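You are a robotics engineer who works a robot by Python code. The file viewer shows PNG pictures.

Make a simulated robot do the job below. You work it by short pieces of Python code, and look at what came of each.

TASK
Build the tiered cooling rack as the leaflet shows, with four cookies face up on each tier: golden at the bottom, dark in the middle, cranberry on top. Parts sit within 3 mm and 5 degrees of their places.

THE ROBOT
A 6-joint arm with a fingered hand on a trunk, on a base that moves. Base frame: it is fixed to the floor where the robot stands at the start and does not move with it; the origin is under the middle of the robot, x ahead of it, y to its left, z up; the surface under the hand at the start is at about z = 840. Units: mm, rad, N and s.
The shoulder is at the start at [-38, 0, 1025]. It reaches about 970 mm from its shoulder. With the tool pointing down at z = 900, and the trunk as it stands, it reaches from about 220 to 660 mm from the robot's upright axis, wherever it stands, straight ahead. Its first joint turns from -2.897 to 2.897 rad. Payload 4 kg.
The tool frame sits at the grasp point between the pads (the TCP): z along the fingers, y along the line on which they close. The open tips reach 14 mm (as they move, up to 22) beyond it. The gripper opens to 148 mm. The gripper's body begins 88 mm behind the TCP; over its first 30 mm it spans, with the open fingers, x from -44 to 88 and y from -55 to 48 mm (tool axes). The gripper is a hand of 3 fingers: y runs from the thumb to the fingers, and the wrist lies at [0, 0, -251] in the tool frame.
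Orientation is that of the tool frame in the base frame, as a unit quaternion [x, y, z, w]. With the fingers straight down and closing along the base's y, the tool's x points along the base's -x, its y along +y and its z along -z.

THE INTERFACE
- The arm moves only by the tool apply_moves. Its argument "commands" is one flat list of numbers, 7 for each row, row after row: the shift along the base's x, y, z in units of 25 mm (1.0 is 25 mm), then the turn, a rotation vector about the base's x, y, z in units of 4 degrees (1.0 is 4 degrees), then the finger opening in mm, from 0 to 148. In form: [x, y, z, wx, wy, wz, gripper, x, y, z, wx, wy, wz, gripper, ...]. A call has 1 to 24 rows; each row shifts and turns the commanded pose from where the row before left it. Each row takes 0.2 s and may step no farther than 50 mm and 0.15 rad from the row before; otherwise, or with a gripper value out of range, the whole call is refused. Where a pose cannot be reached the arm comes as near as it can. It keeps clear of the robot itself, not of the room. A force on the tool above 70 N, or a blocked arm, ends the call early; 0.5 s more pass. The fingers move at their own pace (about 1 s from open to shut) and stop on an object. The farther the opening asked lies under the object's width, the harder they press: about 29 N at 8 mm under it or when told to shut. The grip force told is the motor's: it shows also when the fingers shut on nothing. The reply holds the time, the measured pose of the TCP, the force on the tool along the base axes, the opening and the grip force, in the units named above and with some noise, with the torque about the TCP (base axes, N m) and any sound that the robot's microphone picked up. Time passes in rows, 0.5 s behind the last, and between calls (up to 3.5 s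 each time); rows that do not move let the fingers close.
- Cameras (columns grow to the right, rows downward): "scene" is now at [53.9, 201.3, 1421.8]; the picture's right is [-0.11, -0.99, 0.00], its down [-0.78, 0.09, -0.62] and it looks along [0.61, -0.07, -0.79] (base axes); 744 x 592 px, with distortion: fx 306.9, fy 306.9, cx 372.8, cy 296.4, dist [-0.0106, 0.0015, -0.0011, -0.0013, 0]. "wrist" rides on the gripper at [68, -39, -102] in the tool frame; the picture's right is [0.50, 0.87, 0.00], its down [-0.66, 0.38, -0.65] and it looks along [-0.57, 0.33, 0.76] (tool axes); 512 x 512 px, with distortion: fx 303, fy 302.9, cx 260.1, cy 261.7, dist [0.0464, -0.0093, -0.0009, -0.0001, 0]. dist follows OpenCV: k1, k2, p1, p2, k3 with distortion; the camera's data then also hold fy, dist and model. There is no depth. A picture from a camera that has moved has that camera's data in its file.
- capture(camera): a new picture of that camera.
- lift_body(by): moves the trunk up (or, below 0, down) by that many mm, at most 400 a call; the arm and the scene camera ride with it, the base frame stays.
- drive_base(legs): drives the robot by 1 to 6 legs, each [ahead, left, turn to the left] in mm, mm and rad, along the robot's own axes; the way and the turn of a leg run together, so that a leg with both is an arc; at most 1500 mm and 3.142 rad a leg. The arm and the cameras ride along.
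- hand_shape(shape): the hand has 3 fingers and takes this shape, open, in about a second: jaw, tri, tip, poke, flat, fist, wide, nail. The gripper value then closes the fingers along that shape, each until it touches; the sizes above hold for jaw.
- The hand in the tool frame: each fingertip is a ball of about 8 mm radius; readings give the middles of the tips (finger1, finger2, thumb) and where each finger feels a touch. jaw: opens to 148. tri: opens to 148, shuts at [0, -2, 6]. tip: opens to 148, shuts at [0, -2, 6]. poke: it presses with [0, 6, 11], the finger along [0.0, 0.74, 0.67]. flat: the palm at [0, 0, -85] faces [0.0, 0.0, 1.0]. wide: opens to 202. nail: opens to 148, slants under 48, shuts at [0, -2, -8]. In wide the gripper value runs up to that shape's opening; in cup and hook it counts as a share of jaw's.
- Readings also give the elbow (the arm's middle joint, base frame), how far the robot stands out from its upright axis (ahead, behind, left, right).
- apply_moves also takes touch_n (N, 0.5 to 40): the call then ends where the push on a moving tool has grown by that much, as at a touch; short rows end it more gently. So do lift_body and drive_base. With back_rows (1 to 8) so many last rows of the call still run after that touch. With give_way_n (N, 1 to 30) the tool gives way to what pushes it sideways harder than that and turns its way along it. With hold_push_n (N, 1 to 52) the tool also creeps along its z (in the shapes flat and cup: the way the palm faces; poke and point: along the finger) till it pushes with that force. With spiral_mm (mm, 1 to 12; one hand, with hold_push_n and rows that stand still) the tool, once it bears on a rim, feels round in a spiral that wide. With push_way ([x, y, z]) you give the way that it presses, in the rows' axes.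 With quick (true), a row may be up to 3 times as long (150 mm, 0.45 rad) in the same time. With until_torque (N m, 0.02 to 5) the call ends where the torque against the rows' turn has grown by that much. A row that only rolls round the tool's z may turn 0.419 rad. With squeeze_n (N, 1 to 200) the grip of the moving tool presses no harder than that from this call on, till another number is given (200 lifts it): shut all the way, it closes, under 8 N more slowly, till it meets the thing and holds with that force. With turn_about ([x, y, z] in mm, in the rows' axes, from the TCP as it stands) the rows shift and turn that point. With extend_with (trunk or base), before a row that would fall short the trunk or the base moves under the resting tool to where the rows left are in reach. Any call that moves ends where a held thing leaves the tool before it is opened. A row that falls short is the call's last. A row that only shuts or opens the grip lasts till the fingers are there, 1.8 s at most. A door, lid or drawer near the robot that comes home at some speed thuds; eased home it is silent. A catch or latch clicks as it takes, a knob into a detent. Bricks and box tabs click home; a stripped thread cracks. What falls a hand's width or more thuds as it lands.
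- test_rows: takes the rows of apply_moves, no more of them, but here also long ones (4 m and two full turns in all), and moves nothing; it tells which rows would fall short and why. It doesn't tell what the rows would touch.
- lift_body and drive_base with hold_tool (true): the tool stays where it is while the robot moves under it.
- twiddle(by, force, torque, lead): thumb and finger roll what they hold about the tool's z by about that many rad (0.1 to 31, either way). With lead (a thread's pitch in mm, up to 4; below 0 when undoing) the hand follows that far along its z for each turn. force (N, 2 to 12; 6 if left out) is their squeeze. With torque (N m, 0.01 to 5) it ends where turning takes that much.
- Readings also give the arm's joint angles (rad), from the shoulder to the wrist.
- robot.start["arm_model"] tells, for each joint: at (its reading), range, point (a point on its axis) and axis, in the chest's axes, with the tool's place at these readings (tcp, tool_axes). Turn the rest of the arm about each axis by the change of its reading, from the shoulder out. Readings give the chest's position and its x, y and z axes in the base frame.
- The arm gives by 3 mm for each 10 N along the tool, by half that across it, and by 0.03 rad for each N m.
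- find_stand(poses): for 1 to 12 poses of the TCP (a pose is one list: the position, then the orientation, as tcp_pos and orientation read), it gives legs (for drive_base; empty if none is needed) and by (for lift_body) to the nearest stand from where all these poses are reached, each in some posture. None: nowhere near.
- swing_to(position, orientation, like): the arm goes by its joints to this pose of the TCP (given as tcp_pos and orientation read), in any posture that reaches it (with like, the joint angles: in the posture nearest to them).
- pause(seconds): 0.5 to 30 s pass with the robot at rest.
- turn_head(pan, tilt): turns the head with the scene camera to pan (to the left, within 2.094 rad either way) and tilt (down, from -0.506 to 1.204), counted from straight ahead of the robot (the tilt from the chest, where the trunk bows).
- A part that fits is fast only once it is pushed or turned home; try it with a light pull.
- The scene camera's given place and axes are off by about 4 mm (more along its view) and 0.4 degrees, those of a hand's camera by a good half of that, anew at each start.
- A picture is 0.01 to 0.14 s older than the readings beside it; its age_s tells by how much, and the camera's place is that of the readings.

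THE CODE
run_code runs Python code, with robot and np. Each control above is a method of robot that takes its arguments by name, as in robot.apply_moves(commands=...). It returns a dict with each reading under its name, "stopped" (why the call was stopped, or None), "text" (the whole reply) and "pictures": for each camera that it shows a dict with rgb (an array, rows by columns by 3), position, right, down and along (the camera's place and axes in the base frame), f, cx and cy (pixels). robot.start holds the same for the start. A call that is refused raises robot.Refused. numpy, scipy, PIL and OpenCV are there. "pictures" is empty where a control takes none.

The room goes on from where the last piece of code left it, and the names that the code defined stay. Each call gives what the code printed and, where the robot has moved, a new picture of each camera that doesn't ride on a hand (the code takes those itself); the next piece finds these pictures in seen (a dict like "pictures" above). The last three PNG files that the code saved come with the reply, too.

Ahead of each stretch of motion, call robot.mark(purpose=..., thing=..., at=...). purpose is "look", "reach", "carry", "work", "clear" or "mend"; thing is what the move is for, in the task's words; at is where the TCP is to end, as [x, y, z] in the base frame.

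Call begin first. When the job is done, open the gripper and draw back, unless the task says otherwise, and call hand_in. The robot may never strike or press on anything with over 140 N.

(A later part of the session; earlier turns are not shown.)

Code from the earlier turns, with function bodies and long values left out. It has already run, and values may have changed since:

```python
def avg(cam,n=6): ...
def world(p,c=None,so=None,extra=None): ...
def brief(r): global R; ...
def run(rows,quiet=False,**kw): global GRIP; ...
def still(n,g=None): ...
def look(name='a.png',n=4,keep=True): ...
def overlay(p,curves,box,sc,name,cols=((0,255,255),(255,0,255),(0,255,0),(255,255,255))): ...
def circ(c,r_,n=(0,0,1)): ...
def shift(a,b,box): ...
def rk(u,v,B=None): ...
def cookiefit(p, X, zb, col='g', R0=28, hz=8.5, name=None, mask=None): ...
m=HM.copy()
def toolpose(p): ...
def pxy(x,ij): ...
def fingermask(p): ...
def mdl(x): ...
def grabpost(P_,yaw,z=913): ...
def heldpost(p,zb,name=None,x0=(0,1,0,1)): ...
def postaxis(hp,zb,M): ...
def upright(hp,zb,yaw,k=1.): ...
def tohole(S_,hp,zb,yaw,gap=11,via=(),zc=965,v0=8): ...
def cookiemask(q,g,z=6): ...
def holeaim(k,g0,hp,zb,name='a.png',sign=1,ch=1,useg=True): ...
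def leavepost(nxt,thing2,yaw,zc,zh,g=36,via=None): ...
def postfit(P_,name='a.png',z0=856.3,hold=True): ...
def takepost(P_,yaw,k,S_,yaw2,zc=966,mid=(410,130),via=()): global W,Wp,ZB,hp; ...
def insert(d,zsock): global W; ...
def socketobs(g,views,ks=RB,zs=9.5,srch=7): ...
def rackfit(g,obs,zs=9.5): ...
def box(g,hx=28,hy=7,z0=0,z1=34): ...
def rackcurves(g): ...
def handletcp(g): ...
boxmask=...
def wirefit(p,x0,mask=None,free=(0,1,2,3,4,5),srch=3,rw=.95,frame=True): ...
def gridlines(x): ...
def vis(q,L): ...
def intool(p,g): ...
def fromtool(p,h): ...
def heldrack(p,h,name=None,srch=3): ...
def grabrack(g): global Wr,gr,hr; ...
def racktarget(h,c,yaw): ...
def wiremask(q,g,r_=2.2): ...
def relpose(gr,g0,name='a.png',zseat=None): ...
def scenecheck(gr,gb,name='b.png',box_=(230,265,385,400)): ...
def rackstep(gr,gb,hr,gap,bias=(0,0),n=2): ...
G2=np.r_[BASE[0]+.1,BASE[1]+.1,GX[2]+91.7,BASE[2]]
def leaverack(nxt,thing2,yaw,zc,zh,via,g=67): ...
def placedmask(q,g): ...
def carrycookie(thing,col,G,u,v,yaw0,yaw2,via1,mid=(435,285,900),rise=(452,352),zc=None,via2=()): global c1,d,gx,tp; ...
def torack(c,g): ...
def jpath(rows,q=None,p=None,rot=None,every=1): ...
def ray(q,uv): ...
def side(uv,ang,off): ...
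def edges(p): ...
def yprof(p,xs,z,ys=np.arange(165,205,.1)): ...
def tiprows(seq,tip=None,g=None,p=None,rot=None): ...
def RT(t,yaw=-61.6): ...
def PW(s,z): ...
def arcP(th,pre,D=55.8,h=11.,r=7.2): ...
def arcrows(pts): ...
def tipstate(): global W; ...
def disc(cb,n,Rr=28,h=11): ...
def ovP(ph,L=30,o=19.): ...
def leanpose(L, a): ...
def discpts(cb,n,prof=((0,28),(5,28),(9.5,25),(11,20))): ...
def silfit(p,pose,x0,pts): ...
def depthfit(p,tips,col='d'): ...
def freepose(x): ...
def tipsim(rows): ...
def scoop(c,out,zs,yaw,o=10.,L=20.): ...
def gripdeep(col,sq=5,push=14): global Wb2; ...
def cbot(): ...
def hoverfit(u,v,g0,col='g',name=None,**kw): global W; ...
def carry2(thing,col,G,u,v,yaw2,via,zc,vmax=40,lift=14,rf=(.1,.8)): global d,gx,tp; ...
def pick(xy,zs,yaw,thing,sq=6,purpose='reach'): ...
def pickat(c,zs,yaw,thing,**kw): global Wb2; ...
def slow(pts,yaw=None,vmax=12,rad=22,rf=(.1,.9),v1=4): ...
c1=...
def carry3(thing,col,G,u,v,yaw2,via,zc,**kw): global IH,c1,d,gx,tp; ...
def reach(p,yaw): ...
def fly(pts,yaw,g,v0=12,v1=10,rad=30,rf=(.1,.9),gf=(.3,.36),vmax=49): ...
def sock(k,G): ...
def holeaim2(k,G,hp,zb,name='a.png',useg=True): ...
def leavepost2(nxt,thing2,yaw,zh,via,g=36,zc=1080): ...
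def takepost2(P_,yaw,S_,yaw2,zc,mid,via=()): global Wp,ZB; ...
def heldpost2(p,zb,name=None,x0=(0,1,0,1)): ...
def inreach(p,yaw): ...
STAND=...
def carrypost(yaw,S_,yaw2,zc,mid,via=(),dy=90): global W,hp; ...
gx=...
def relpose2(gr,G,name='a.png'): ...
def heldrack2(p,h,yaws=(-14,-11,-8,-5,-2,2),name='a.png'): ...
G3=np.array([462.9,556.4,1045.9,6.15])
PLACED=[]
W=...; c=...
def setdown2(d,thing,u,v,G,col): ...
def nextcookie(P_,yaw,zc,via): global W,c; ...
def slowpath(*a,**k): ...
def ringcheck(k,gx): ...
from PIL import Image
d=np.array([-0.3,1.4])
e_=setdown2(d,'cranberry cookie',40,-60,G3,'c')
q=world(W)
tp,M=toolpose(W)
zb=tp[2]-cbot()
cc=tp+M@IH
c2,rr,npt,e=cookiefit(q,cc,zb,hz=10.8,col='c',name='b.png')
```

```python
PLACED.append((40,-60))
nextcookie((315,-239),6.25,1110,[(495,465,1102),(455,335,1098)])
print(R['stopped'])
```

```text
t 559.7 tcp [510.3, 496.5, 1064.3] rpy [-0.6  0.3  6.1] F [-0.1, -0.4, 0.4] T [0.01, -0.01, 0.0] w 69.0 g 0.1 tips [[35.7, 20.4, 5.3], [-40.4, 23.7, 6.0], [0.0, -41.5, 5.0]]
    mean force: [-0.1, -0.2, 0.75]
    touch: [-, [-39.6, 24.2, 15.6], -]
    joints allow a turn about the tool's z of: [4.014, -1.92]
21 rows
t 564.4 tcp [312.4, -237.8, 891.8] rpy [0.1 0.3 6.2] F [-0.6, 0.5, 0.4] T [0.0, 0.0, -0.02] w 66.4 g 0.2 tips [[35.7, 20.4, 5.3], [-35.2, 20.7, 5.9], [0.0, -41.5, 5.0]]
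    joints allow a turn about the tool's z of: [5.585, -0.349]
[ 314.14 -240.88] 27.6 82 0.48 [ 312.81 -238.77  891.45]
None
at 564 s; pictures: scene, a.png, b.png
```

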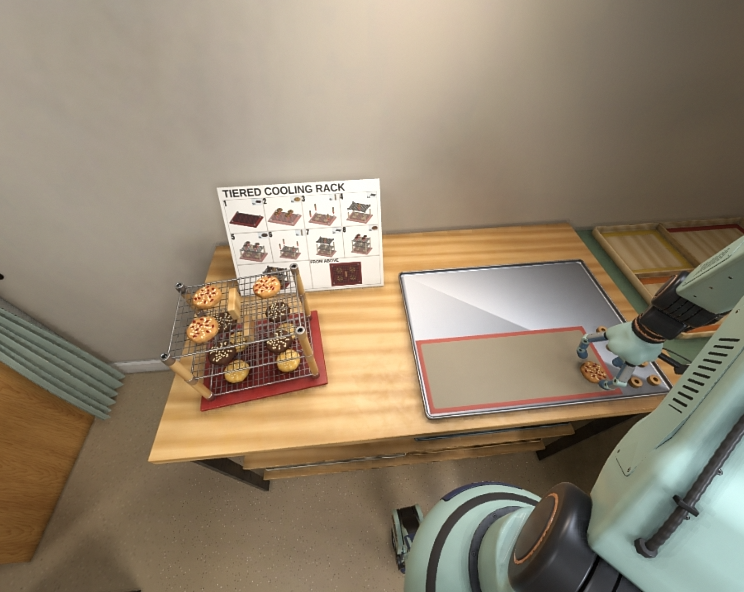

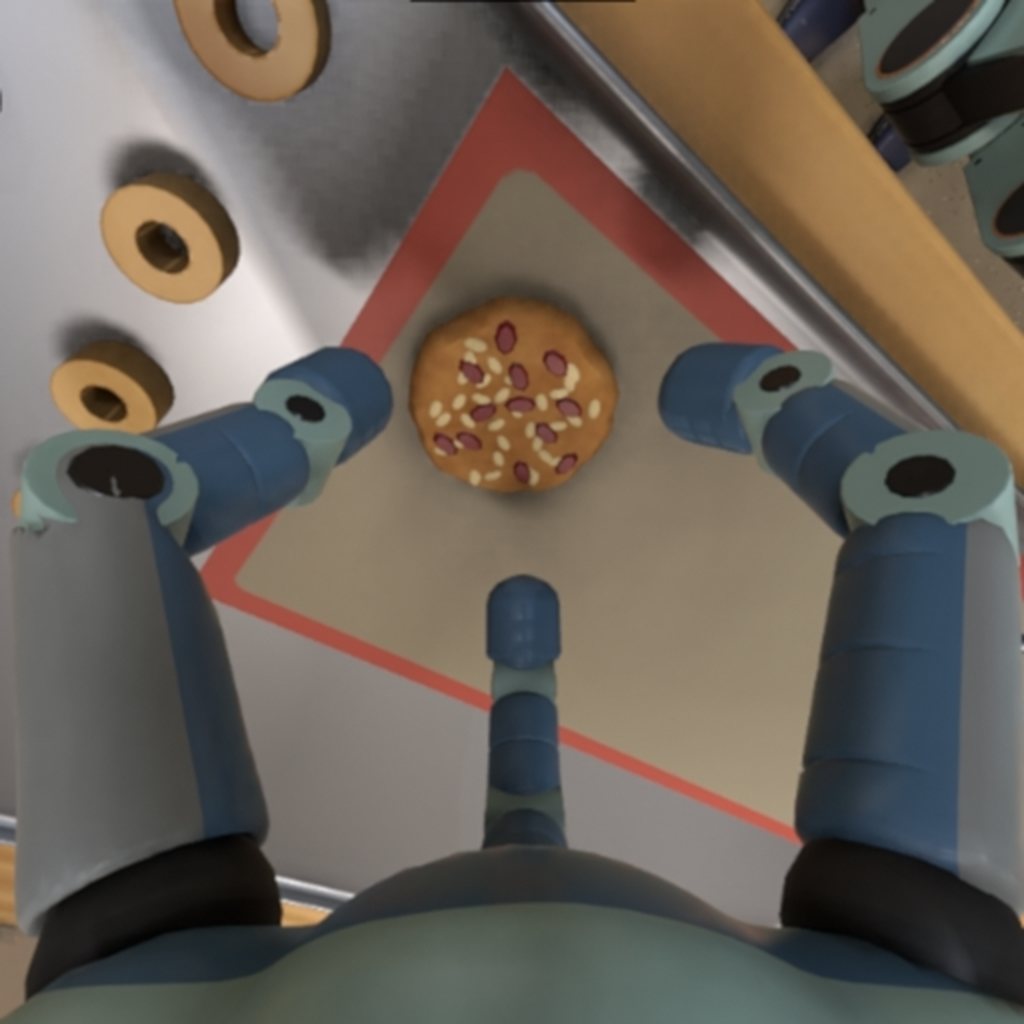

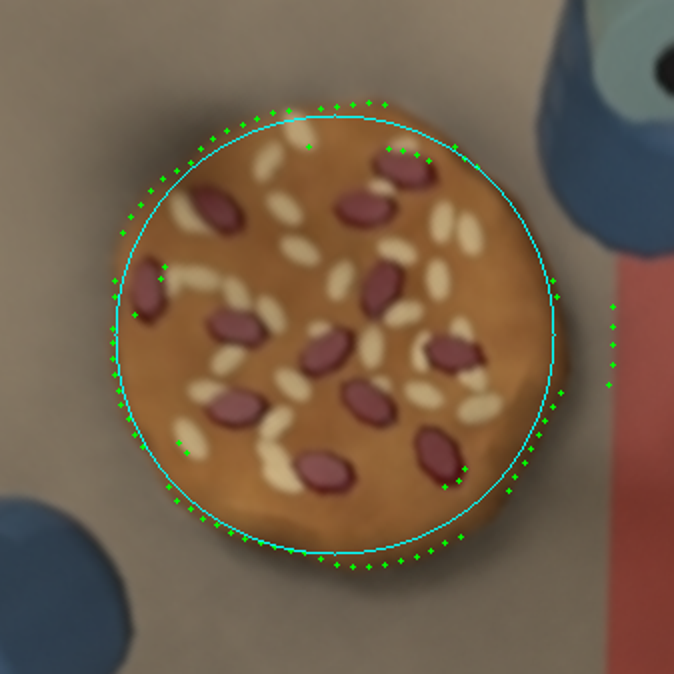

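```python
pickat(c,845,6.25,'cranberry cookie')
print(R['width'],R['stopped'])
if R['width']>48 and not R['stopped']:
    carry3('cranberry cookie','c',G3,-40,-60,6.25,[(425,235,886),(436,335,1075),(434,380,1086)],1086,vlow=18,vhigh=12)
    print(R['width'],R['stopped'],R['tcp_pos'],d)
```

```text
t 565.7 tcp [315.3, -241.5, 862.2] rpy [-0.  -0.2  6.4] F [-0.5, -0.3, -0.3] T [-0.02, 0.01, 0.03] w 66.4 g 0.0 tips [[35.7, 20.4, 5.3], [-35.2, 20.7, 5.9], [0.0, -41.5, 5.0]]
    joints allow a turn about the tool's z of: [5.585, -0.175]
t 567.4 tcp [315.6, -241.1, 859.7] rpy [ 0.1 -0.2  6.3] F [-0.5, -0.3, 8.3] T [0.08, 0.08, 0.0] w 52.3 g 5.5 tips [[29.8, 16.3, 4.1], [-30.1, 16.7, 5.0], [0.2, -32.1, 5.1]]
    mean force: [-0.39, 0.43, 8.53]
    touch: [[27.0, 15.2, 10.6], [-26.4, 14.7, 8.8], [-1.2, -26.4, 6.4]]
    joints allow a turn about the tool's z of: [5.585, -0.175]
52.3 None
3 legs of 23
t 572.4 tcp [388.0, 78.0, 885.1] rpy [-0.1 -0.2  6.4] F [0.8, 0.4, -1.0] T [-0.02, 0.04, -0.01] w 51.0 g 5.5 tips [[29.2, 17.5, 5.2], [-29.9, 16.5, 5.7], [0.5, -32.1, 5.5]]
    touch: [[23.7, 13.3, 5.1], [-25.9, 12.1, 5.6], [-0.9, -25.7, 6.4]]
    joints allow a turn about the tool's z of: [4.887, -1.222]
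shift [-1.43  0.43 -0.39 -0.54] [-0.42  2.2  -0.  ]
t 577.3 tcp [429.9, 299.3, 1005.1] rpy [0.  0.1 6.2] F [-0.4, -0.3, -0.7] T [-0.01, -0.01, 0.0] w 51.0 g 6.7 tips [[29.6, 17.1, 5.1], [-28.7, 16.8, 5.0], [0.5, -32.1, 5.5]]
    touch: [[25.3, 13.8, 6.2], [-24.2, 13.9, 5.9], [-0.8, -26.9, 5.4]]
    joints allow a turn about the tool's z of: [4.189, -1.745]
t 582.4 tcp [429.7, 487.6, 1065.9] rpy [0.  0.1 6.2] F [-0.3, 0.3, -1.1] T [-0.02, 0.01, 0.0] w 49.7 g 6.3 tips [[29.7, 16.2, 5.7], [-30.4, 16.8, 6.1], [0.5, -32.1, 5.5]]
    touch: [[24.7, 14.1, 6.2], [-24.9, 14.1, 7.2], [-0.8, -25.9, 5.8]]
    joints allow a turn about the tool's z of: [3.84, -2.094]
grid [ 463.72  556.43 1044.89    6.34] 4.77 106 cookie [429.32 488.66] 29.2 54 2.06 target [430.6  492.38] move [1.28 3.71] tool [ 430.69  488.44 1066.54] gap 4.6
by in-hand offset [-0.27  1.71]
49.7 None [429.7, 487.6, 1065.9] [0.51 2.71]
at 582 s; pictures: scene, a.png
```

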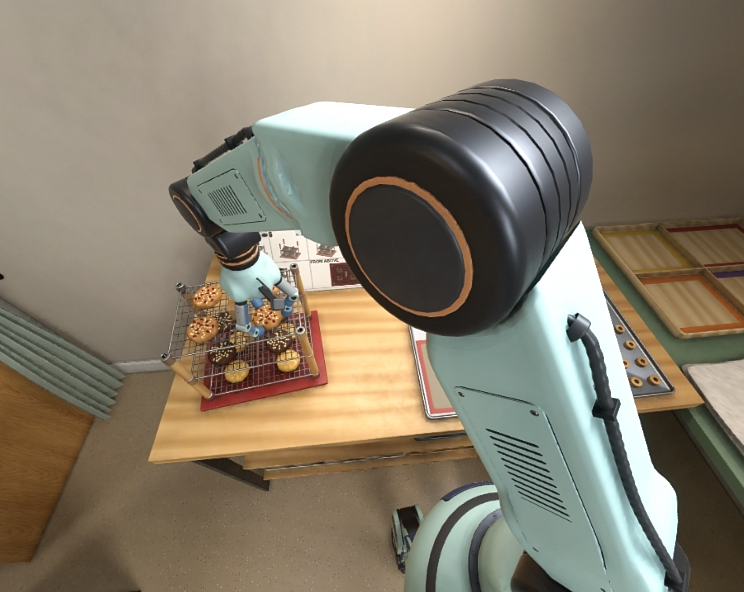

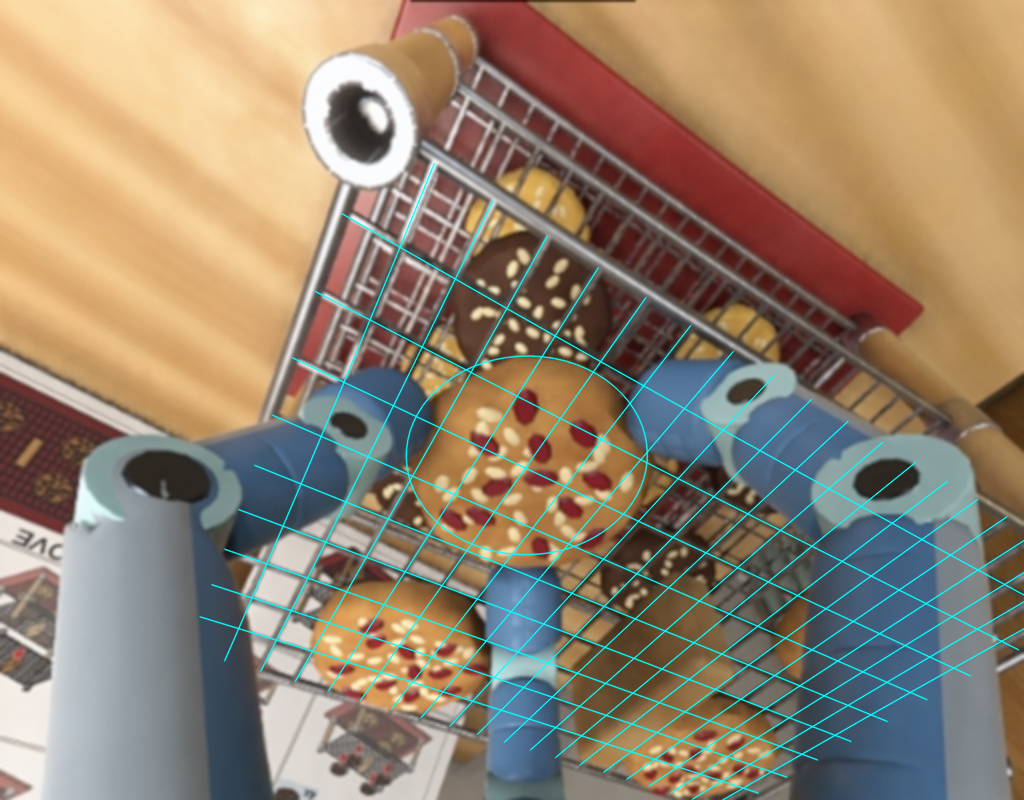

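```python
print('shift',shift(c1,W,(222,190,310,272)))
q=world(W); tp,M=toolpose(W); zb=tp[2]-cbot(); cc=tp+M@IH
c2,rr,npt,e=cookiefit(q,cc,zb,hz=10.8,col='c',name='b.png'); print(cc,c2,rr,npt,e, rk(-40,-60,gx[[0,1,3]]))
t3=rk(40,-60,gx[[0,1,3]]); c3,rr,npt,e=cookiefit(q,t3,gx[2]+1,hz=10.8,col='c',name='c.png'); print(t3,c3,rr,npt,e)
overlay(q,[circ((cc[0],cc[1],zb+5),28),circ((cc[0],cc[1],zb+10),26),circ((*t3,gx[2]+6),28),circ((*t3,gx[2]+11),26)],(130,150,360,380),4,'a.png',cols=((0,255,255),))
```

```text
shift [ 0.59 -1.11  0.13 -0.43]
[ 430.86  490.67 1066.55] [430.28 490.06] 28.2 55 1.57 [430.6  492.38]
[510.11 501.21] [510.9  503.04] 30.5 66 0.67
at 582 s; pictures: b.png, c.png, a.png
```

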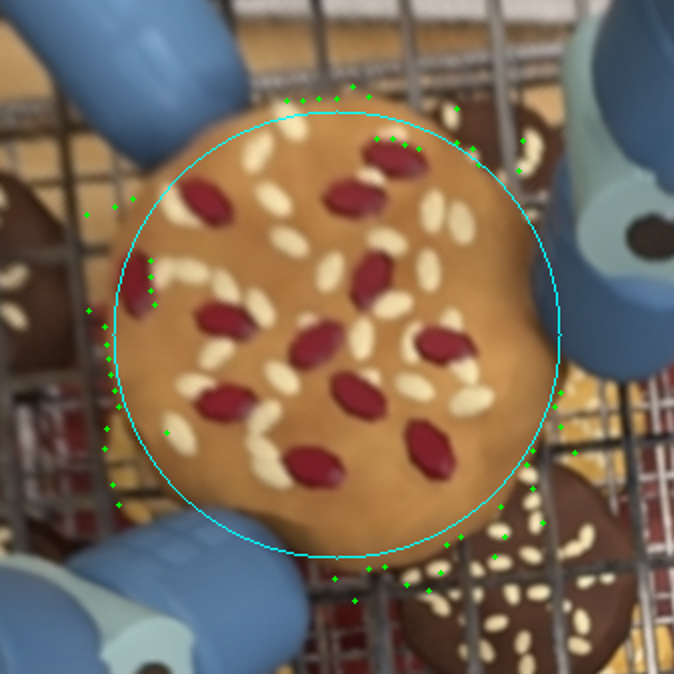

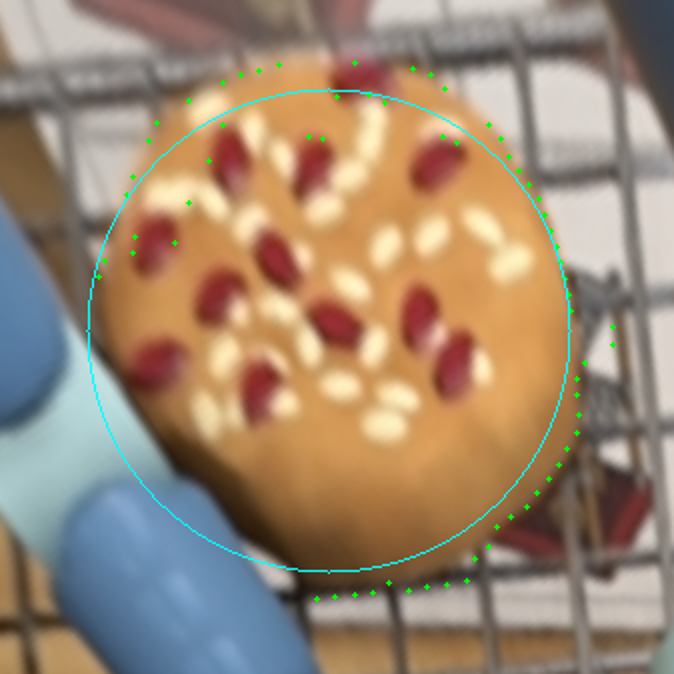

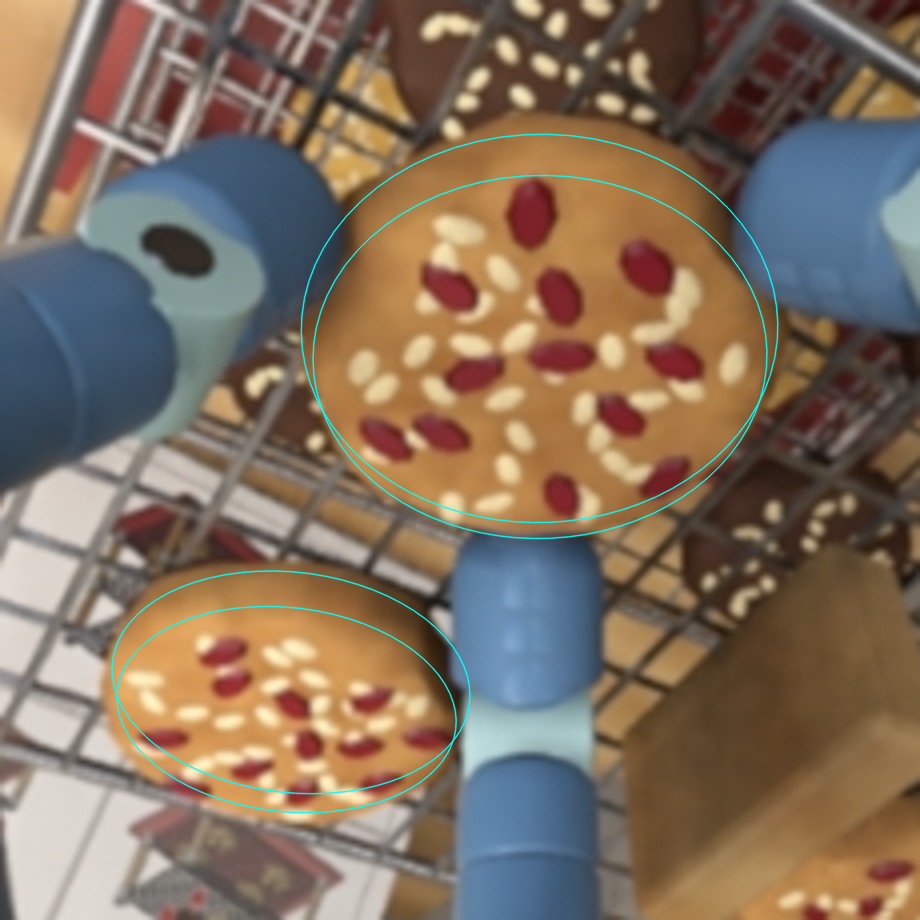

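```python
d=np.array([-0.3,1.9])
e_=setdown2(d,'cranberry cookie',-40,-60,G3,'c'); print(e_)
q=world(W); tp,M=toolpose(W); zb=tp[2]-cbot(); cc=tp+M@IH
print('shift',shift(c1,W,(222,190,310,272)))
g1,sc_,nn=wirefit(q,np.r_[G3[:4],0,0],mask=m|fingermask(W)|boxmask(q,np.r_[G3[:4],0,0])|placedmask(q,np.r_[G3[:4],0,0]),free=(0,1,2,3),srch=4)
t4=rk(-40,-60,g1[[0,1,3]]); print(g1,t4)
c2,rr,npt,e=cookiefit(q,cc,zb,hz=10.8,col='c',name='b.png'); print(cc,c2,rr,npt,e)
overlay(q,[circ((*t4,g1[2]+6),28),circ((*t4,g1[2]+11),26)],(150,130,380,330),4,'a.png',cols=((0,255,255),))
```

```text
t 583.6 tcp [429.8, 490.3, 1064.8] rpy [0.1 0.1 6.2] F [0.0, -0.3, -0.2] T [-0.02, 0.0, -0.02] w 49.7 g 5.9 tips [[29.7, 16.2, 5.7], [-30.4, 16.8, 6.1], [0.5, -32.1, 5.5]]
    touch: [[25.0, 13.8, 6.2], [-25.3, 14.0, 5.3], [-0.4, -25.8, 5.9]]
    joints allow a turn about the tool's z of: [3.84, -2.094]
    stopped in row 4: the force on the tool changed by as much as was asked; the commanded pose now lies on the row's line, as far along as the tool got
grid [ 463.48  556.47 1045.52    6.1 ] 4.94 102 cookie [429.7  492.38] 28.9 55 1.41 target [430.08 492.56] move [0.38 0.17] tool [ 429.71  491.25 1064.01] gap 1.4
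by in-hand offset [ 0.2  -0.92]
[ 0.29 -0.38]
shift [ 0.39 -1.3   0.29  0.47]
[ 463.48  556.47 1045.52    6.1     0.      0.  ] [430.08 492.56]
[ 429.88  493.48 1064.01] [429.58 492.22] 29.0 55 1.67
at 584 s; pictures: scene, b.png, a.png
```

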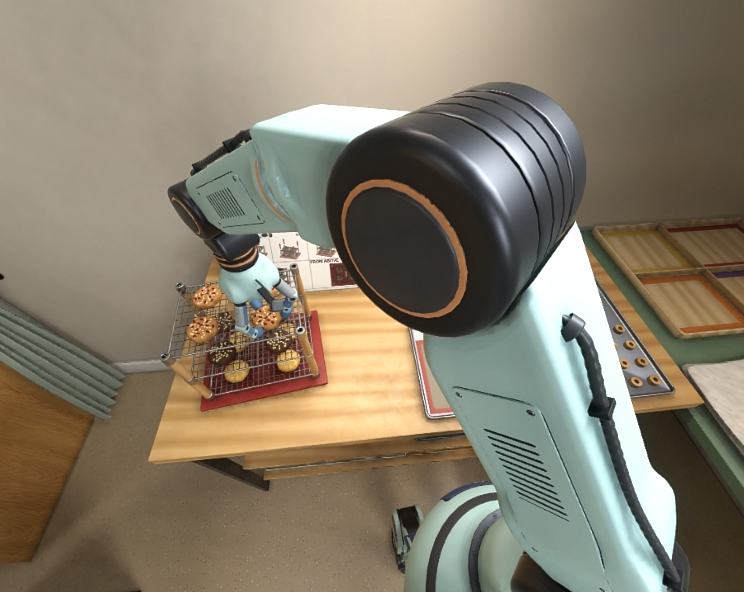

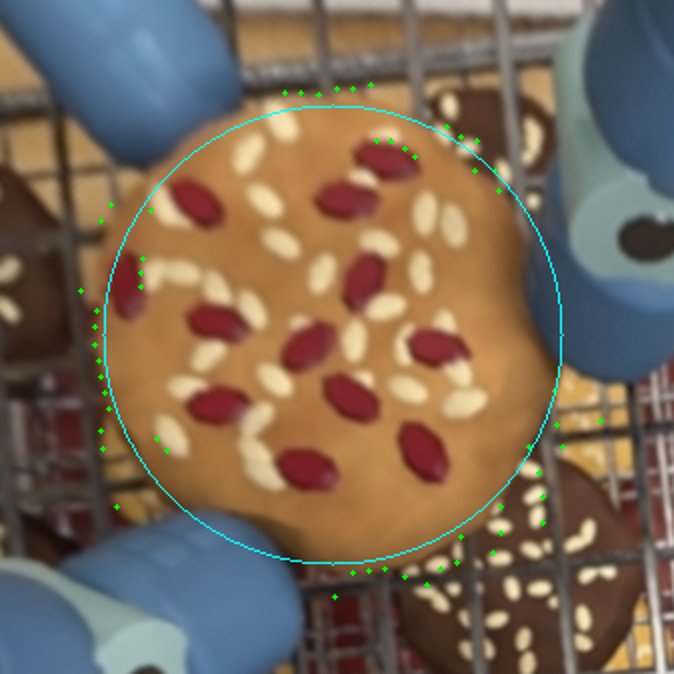

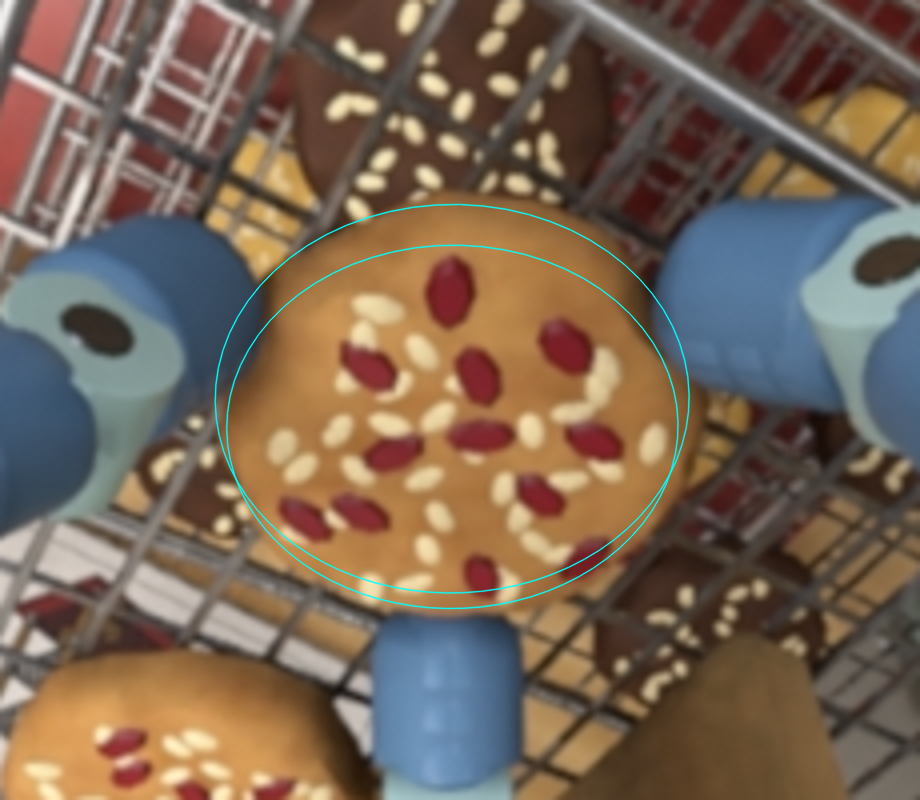

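```python
PLACED.append((-40,-60))
p0=np.array(R['tcp_pos']); robot.mark(purpose='clear',thing='cranberry cookie',at=[415,465,1150])
run(still(1,66))
fly([(p0[0],p0[1],1105),(415,465,1150)],6.25,66,v0=10,v1=14,rad=14,rf=(.15,.9))
W=look('a.png',4); q=world(W); print(toolpose(W)[0])
```

```text
t 584.7 tcp [429.8, 490.4, 1064.8] rpy [0.1 0.1 6.2] F [-0.5, -0.2, 0.6] T [0.01, -0.01, 0.03] w 66.4 g 0.1 tips [[35.8, 20.9, 5.8], [-36.3, 20.8, 5.7], [0.3, -41.2, 6.0]]
    mean force: [-0.1, 0.04, 0.35]
    joints allow a turn about the tool's z of: [3.84, -2.094]
5 rows
t 586.2 tcp [414.9, 466.8, 1150.4] rpy [0.1 0.1 6.2] F [-0.8, -0.5, 0.2] T [-0.01, 0.01, 0.02] w 65.9 g 0.0 tips [[35.8, 20.9, 5.8], [-36.3, 20.8, 5.7], [0.3, -41.2, 6.0]]
    joints allow a turn about the tool's z of: [3.84, -2.094]
[ 415.57  465.39 1149.56]
at 586 s; pictures: scene, a.png
```

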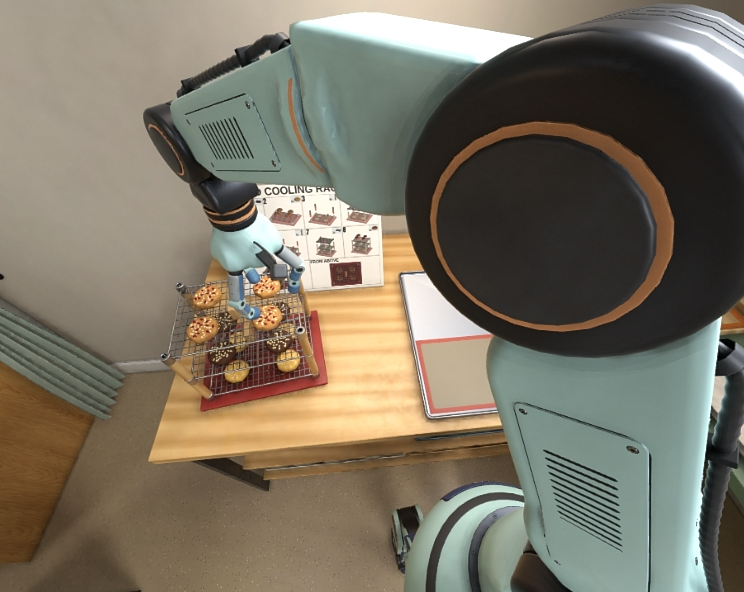

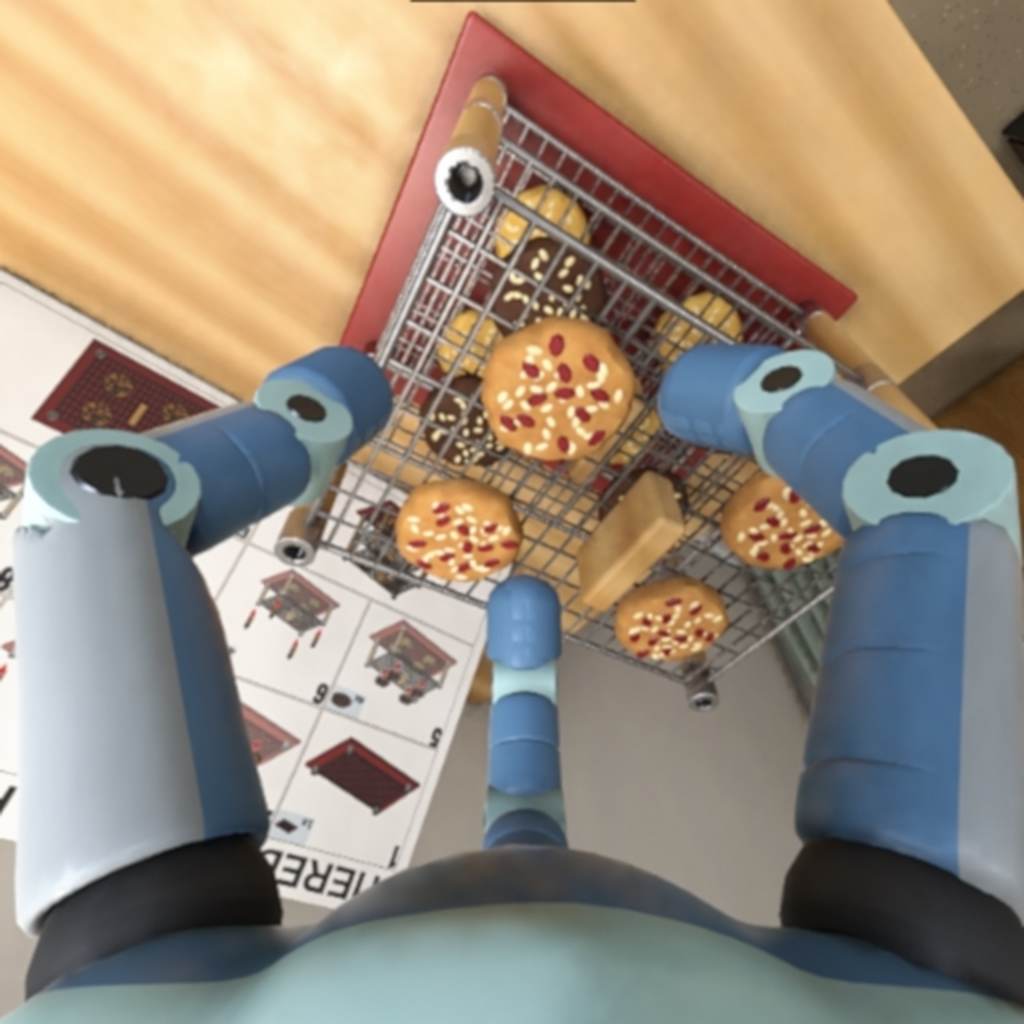

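```python
g0=np.r_[G3[:4],0,0]
g1,sc_,nn=wirefit(q,g0,mask=m|fingermask(W)|boxmask(q,g0)|placedmask(q,g0),free=(0,1,2,3),srch=4); print(g1,sc_,nn)
cs=[]
for u,v in PLACED:
    t=rk(u,v,g1[[0,1,3]]); c2,rr,npt,e=cookiefit(q,t,g1[2]+1,hz=10.8,col='c'); print((u,v),t,c2-t,rr,npt,e)
    cs+=[circ((*t,g1[2]+6),28),circ((*t,g1[2]+11),26)]
overlay(q,cs,(130,60,450,370),3,'a.png',cols=((0,255,255),))
overlay(q,vis(q,gridlines(g1)),(130,60,450,370),3,'b.png',cols=((0,255,255),))
```

```text
[ 462.43  555.67 1046.65    6.33    0.      0.  ] 3.81 130
(40, 60) [495.56 619.72] [ 0.59 -2.06] 28.3 90 0.82
(-40, 60) [416.05 610.89] [ 0.03 -0.45] 29.1 49 0.41
(40, -60) [508.8  500.45] [-0.56 -1.11] 28.2 85 0.91
(-40, -60) [429.29 491.62] [-0.12  0.04] 27.9 90 0.8
at 586 s; pictures: a.png, b.png
```

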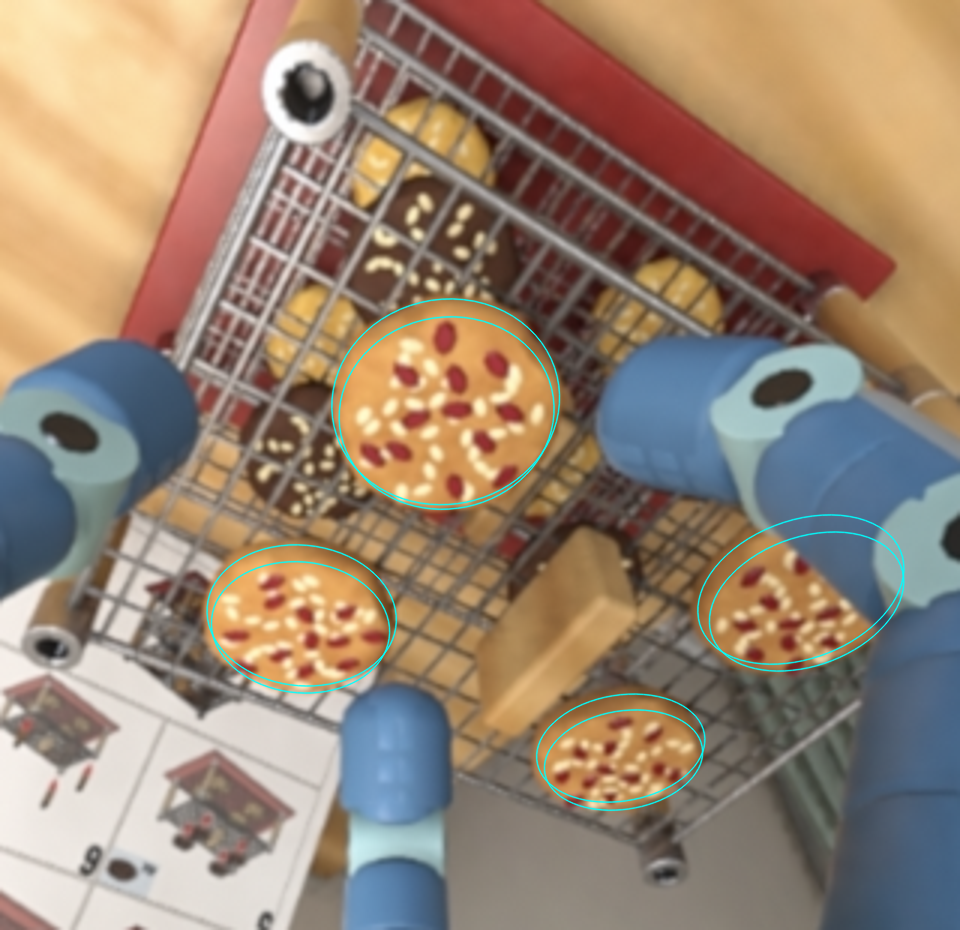

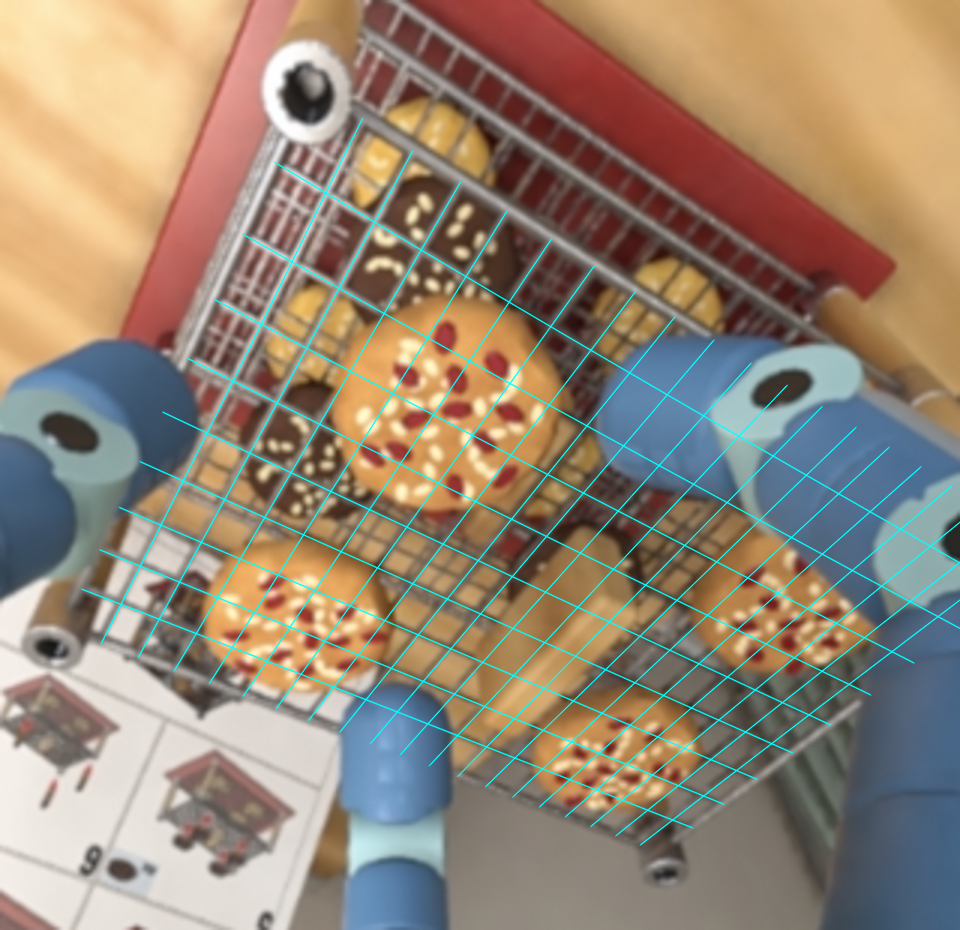

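```python
robot.mark(purpose='clear',thing='tiered cooling rack',at=[410,190,1100])
fly([(412,380,1146),(410,190,1100)],6.25,66,v0=15,v1=14,rad=20,rf=(.15,.9))
S=avg('scene',8); S['cam']='scene'; S['stand']=STAND
im=np.clip(S['rgb'],0,255).astype(np.uint8)
Image.fromarray(im[170:420,140:400]).resize((1040,1000),Image.LANCZOS).save('a.png')
W=look('b.png',4)
```

```text
9 rows
t 588.4 tcp [412.4, 188.2, 1098.6] rpy [-0.1 -0.2  6.9] F [0.5, 0.1, -0.1] T [0.0, -0.02, -0.01] w 65.9 g 0.1 tips [[35.8, 20.9, 5.8], [-36.3, 20.8, 5.7], [0.3, -41.2, 6.0]]
    joints allow a turn about the tool's z of: [4.363, -1.396]
at 588 s; pictures: scene, a.png, b.png
```

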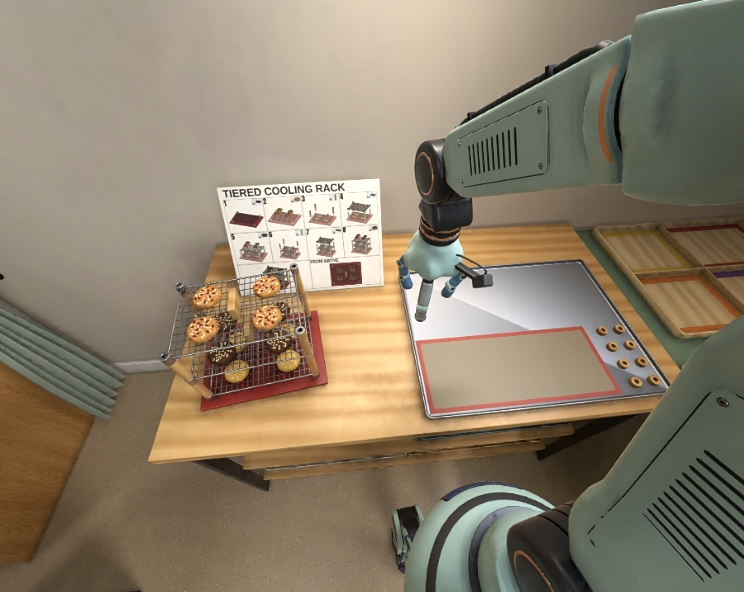

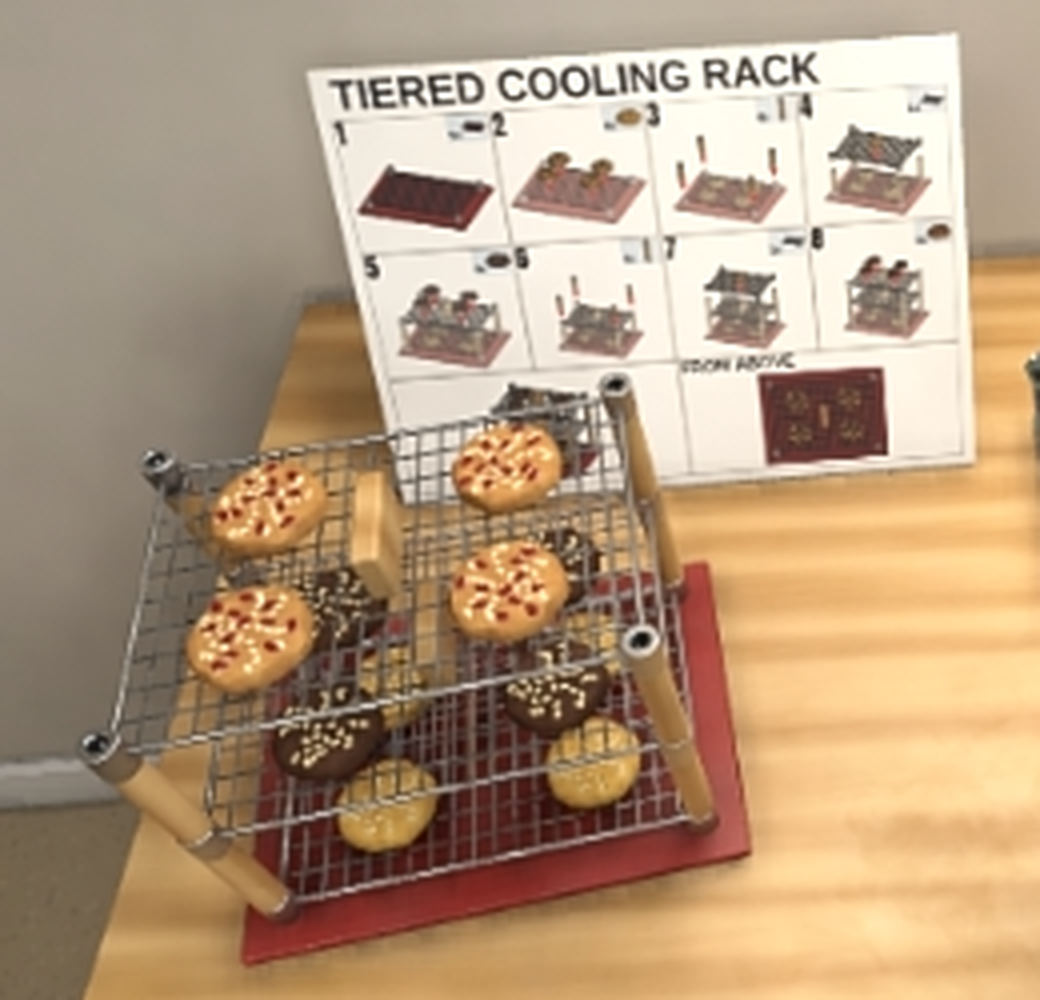

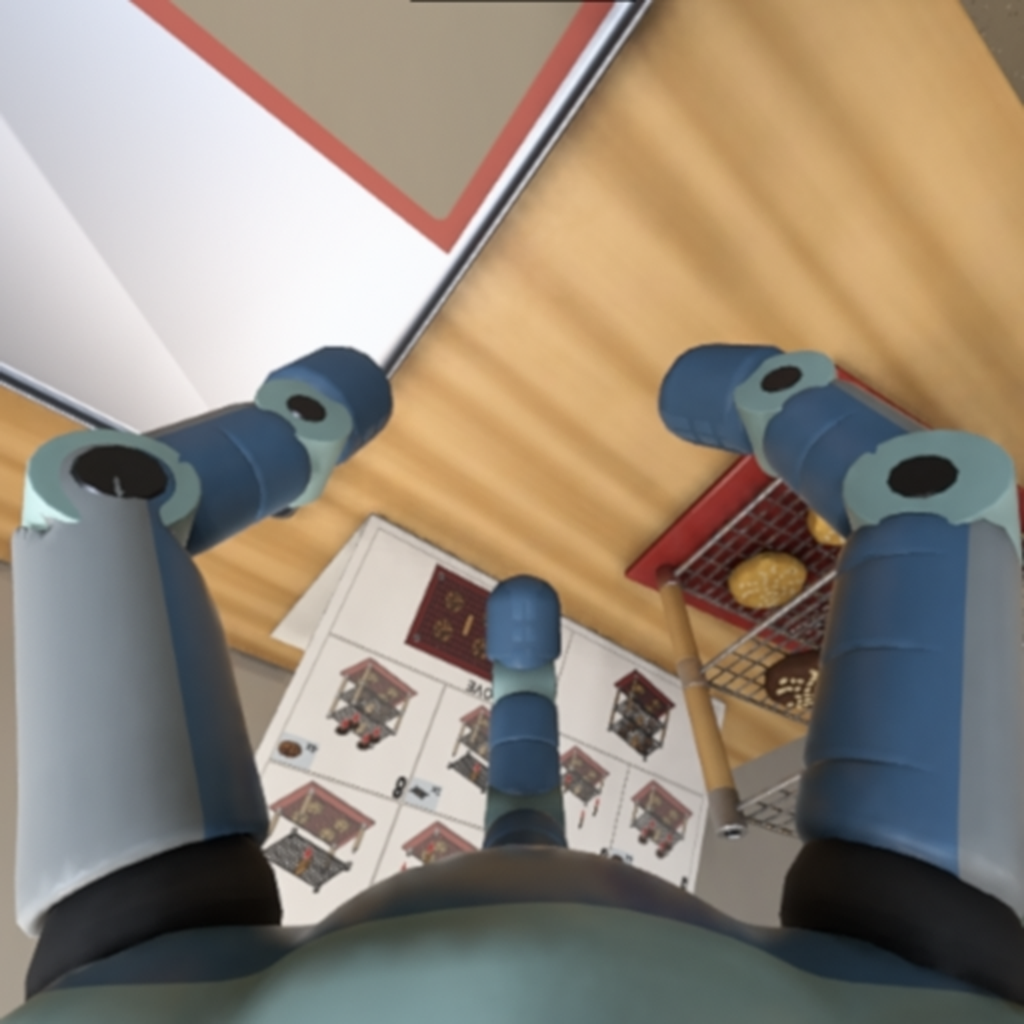

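```python
q=world(S)
print(G2,G3)
cs=[]
for zz in (G3[2],G3[2]-91.7,G3[2]-183.4):
    for u,v in PLACED:
        t=rk(u,v,G3[[0,1,3]]); cs.append(circ((*t,zz+6),28))
overlay(q,cs,(145,245,335,415),5,'a.png',cols=((0,255,255),))
```

```text
[462.2  556.82 954.37   6.24] [ 462.9   556.4  1045.9     6.15]
at 588 s; pictures: a.png
```

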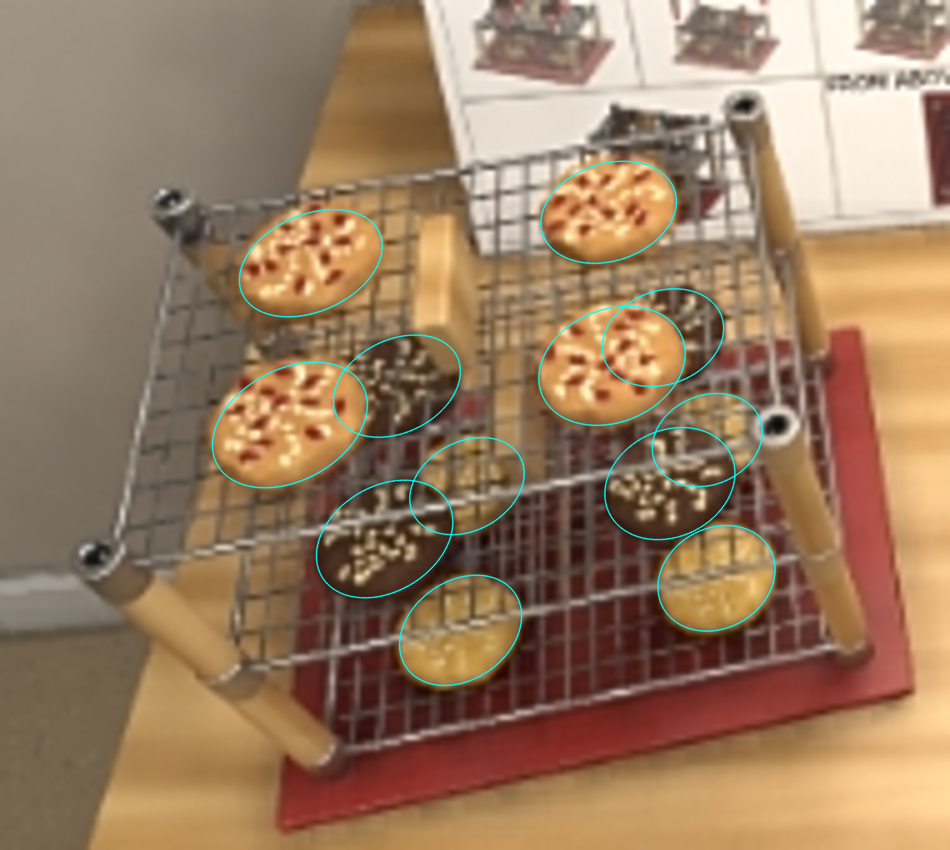

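Request:
hand_in()

```text
Handed in.
```

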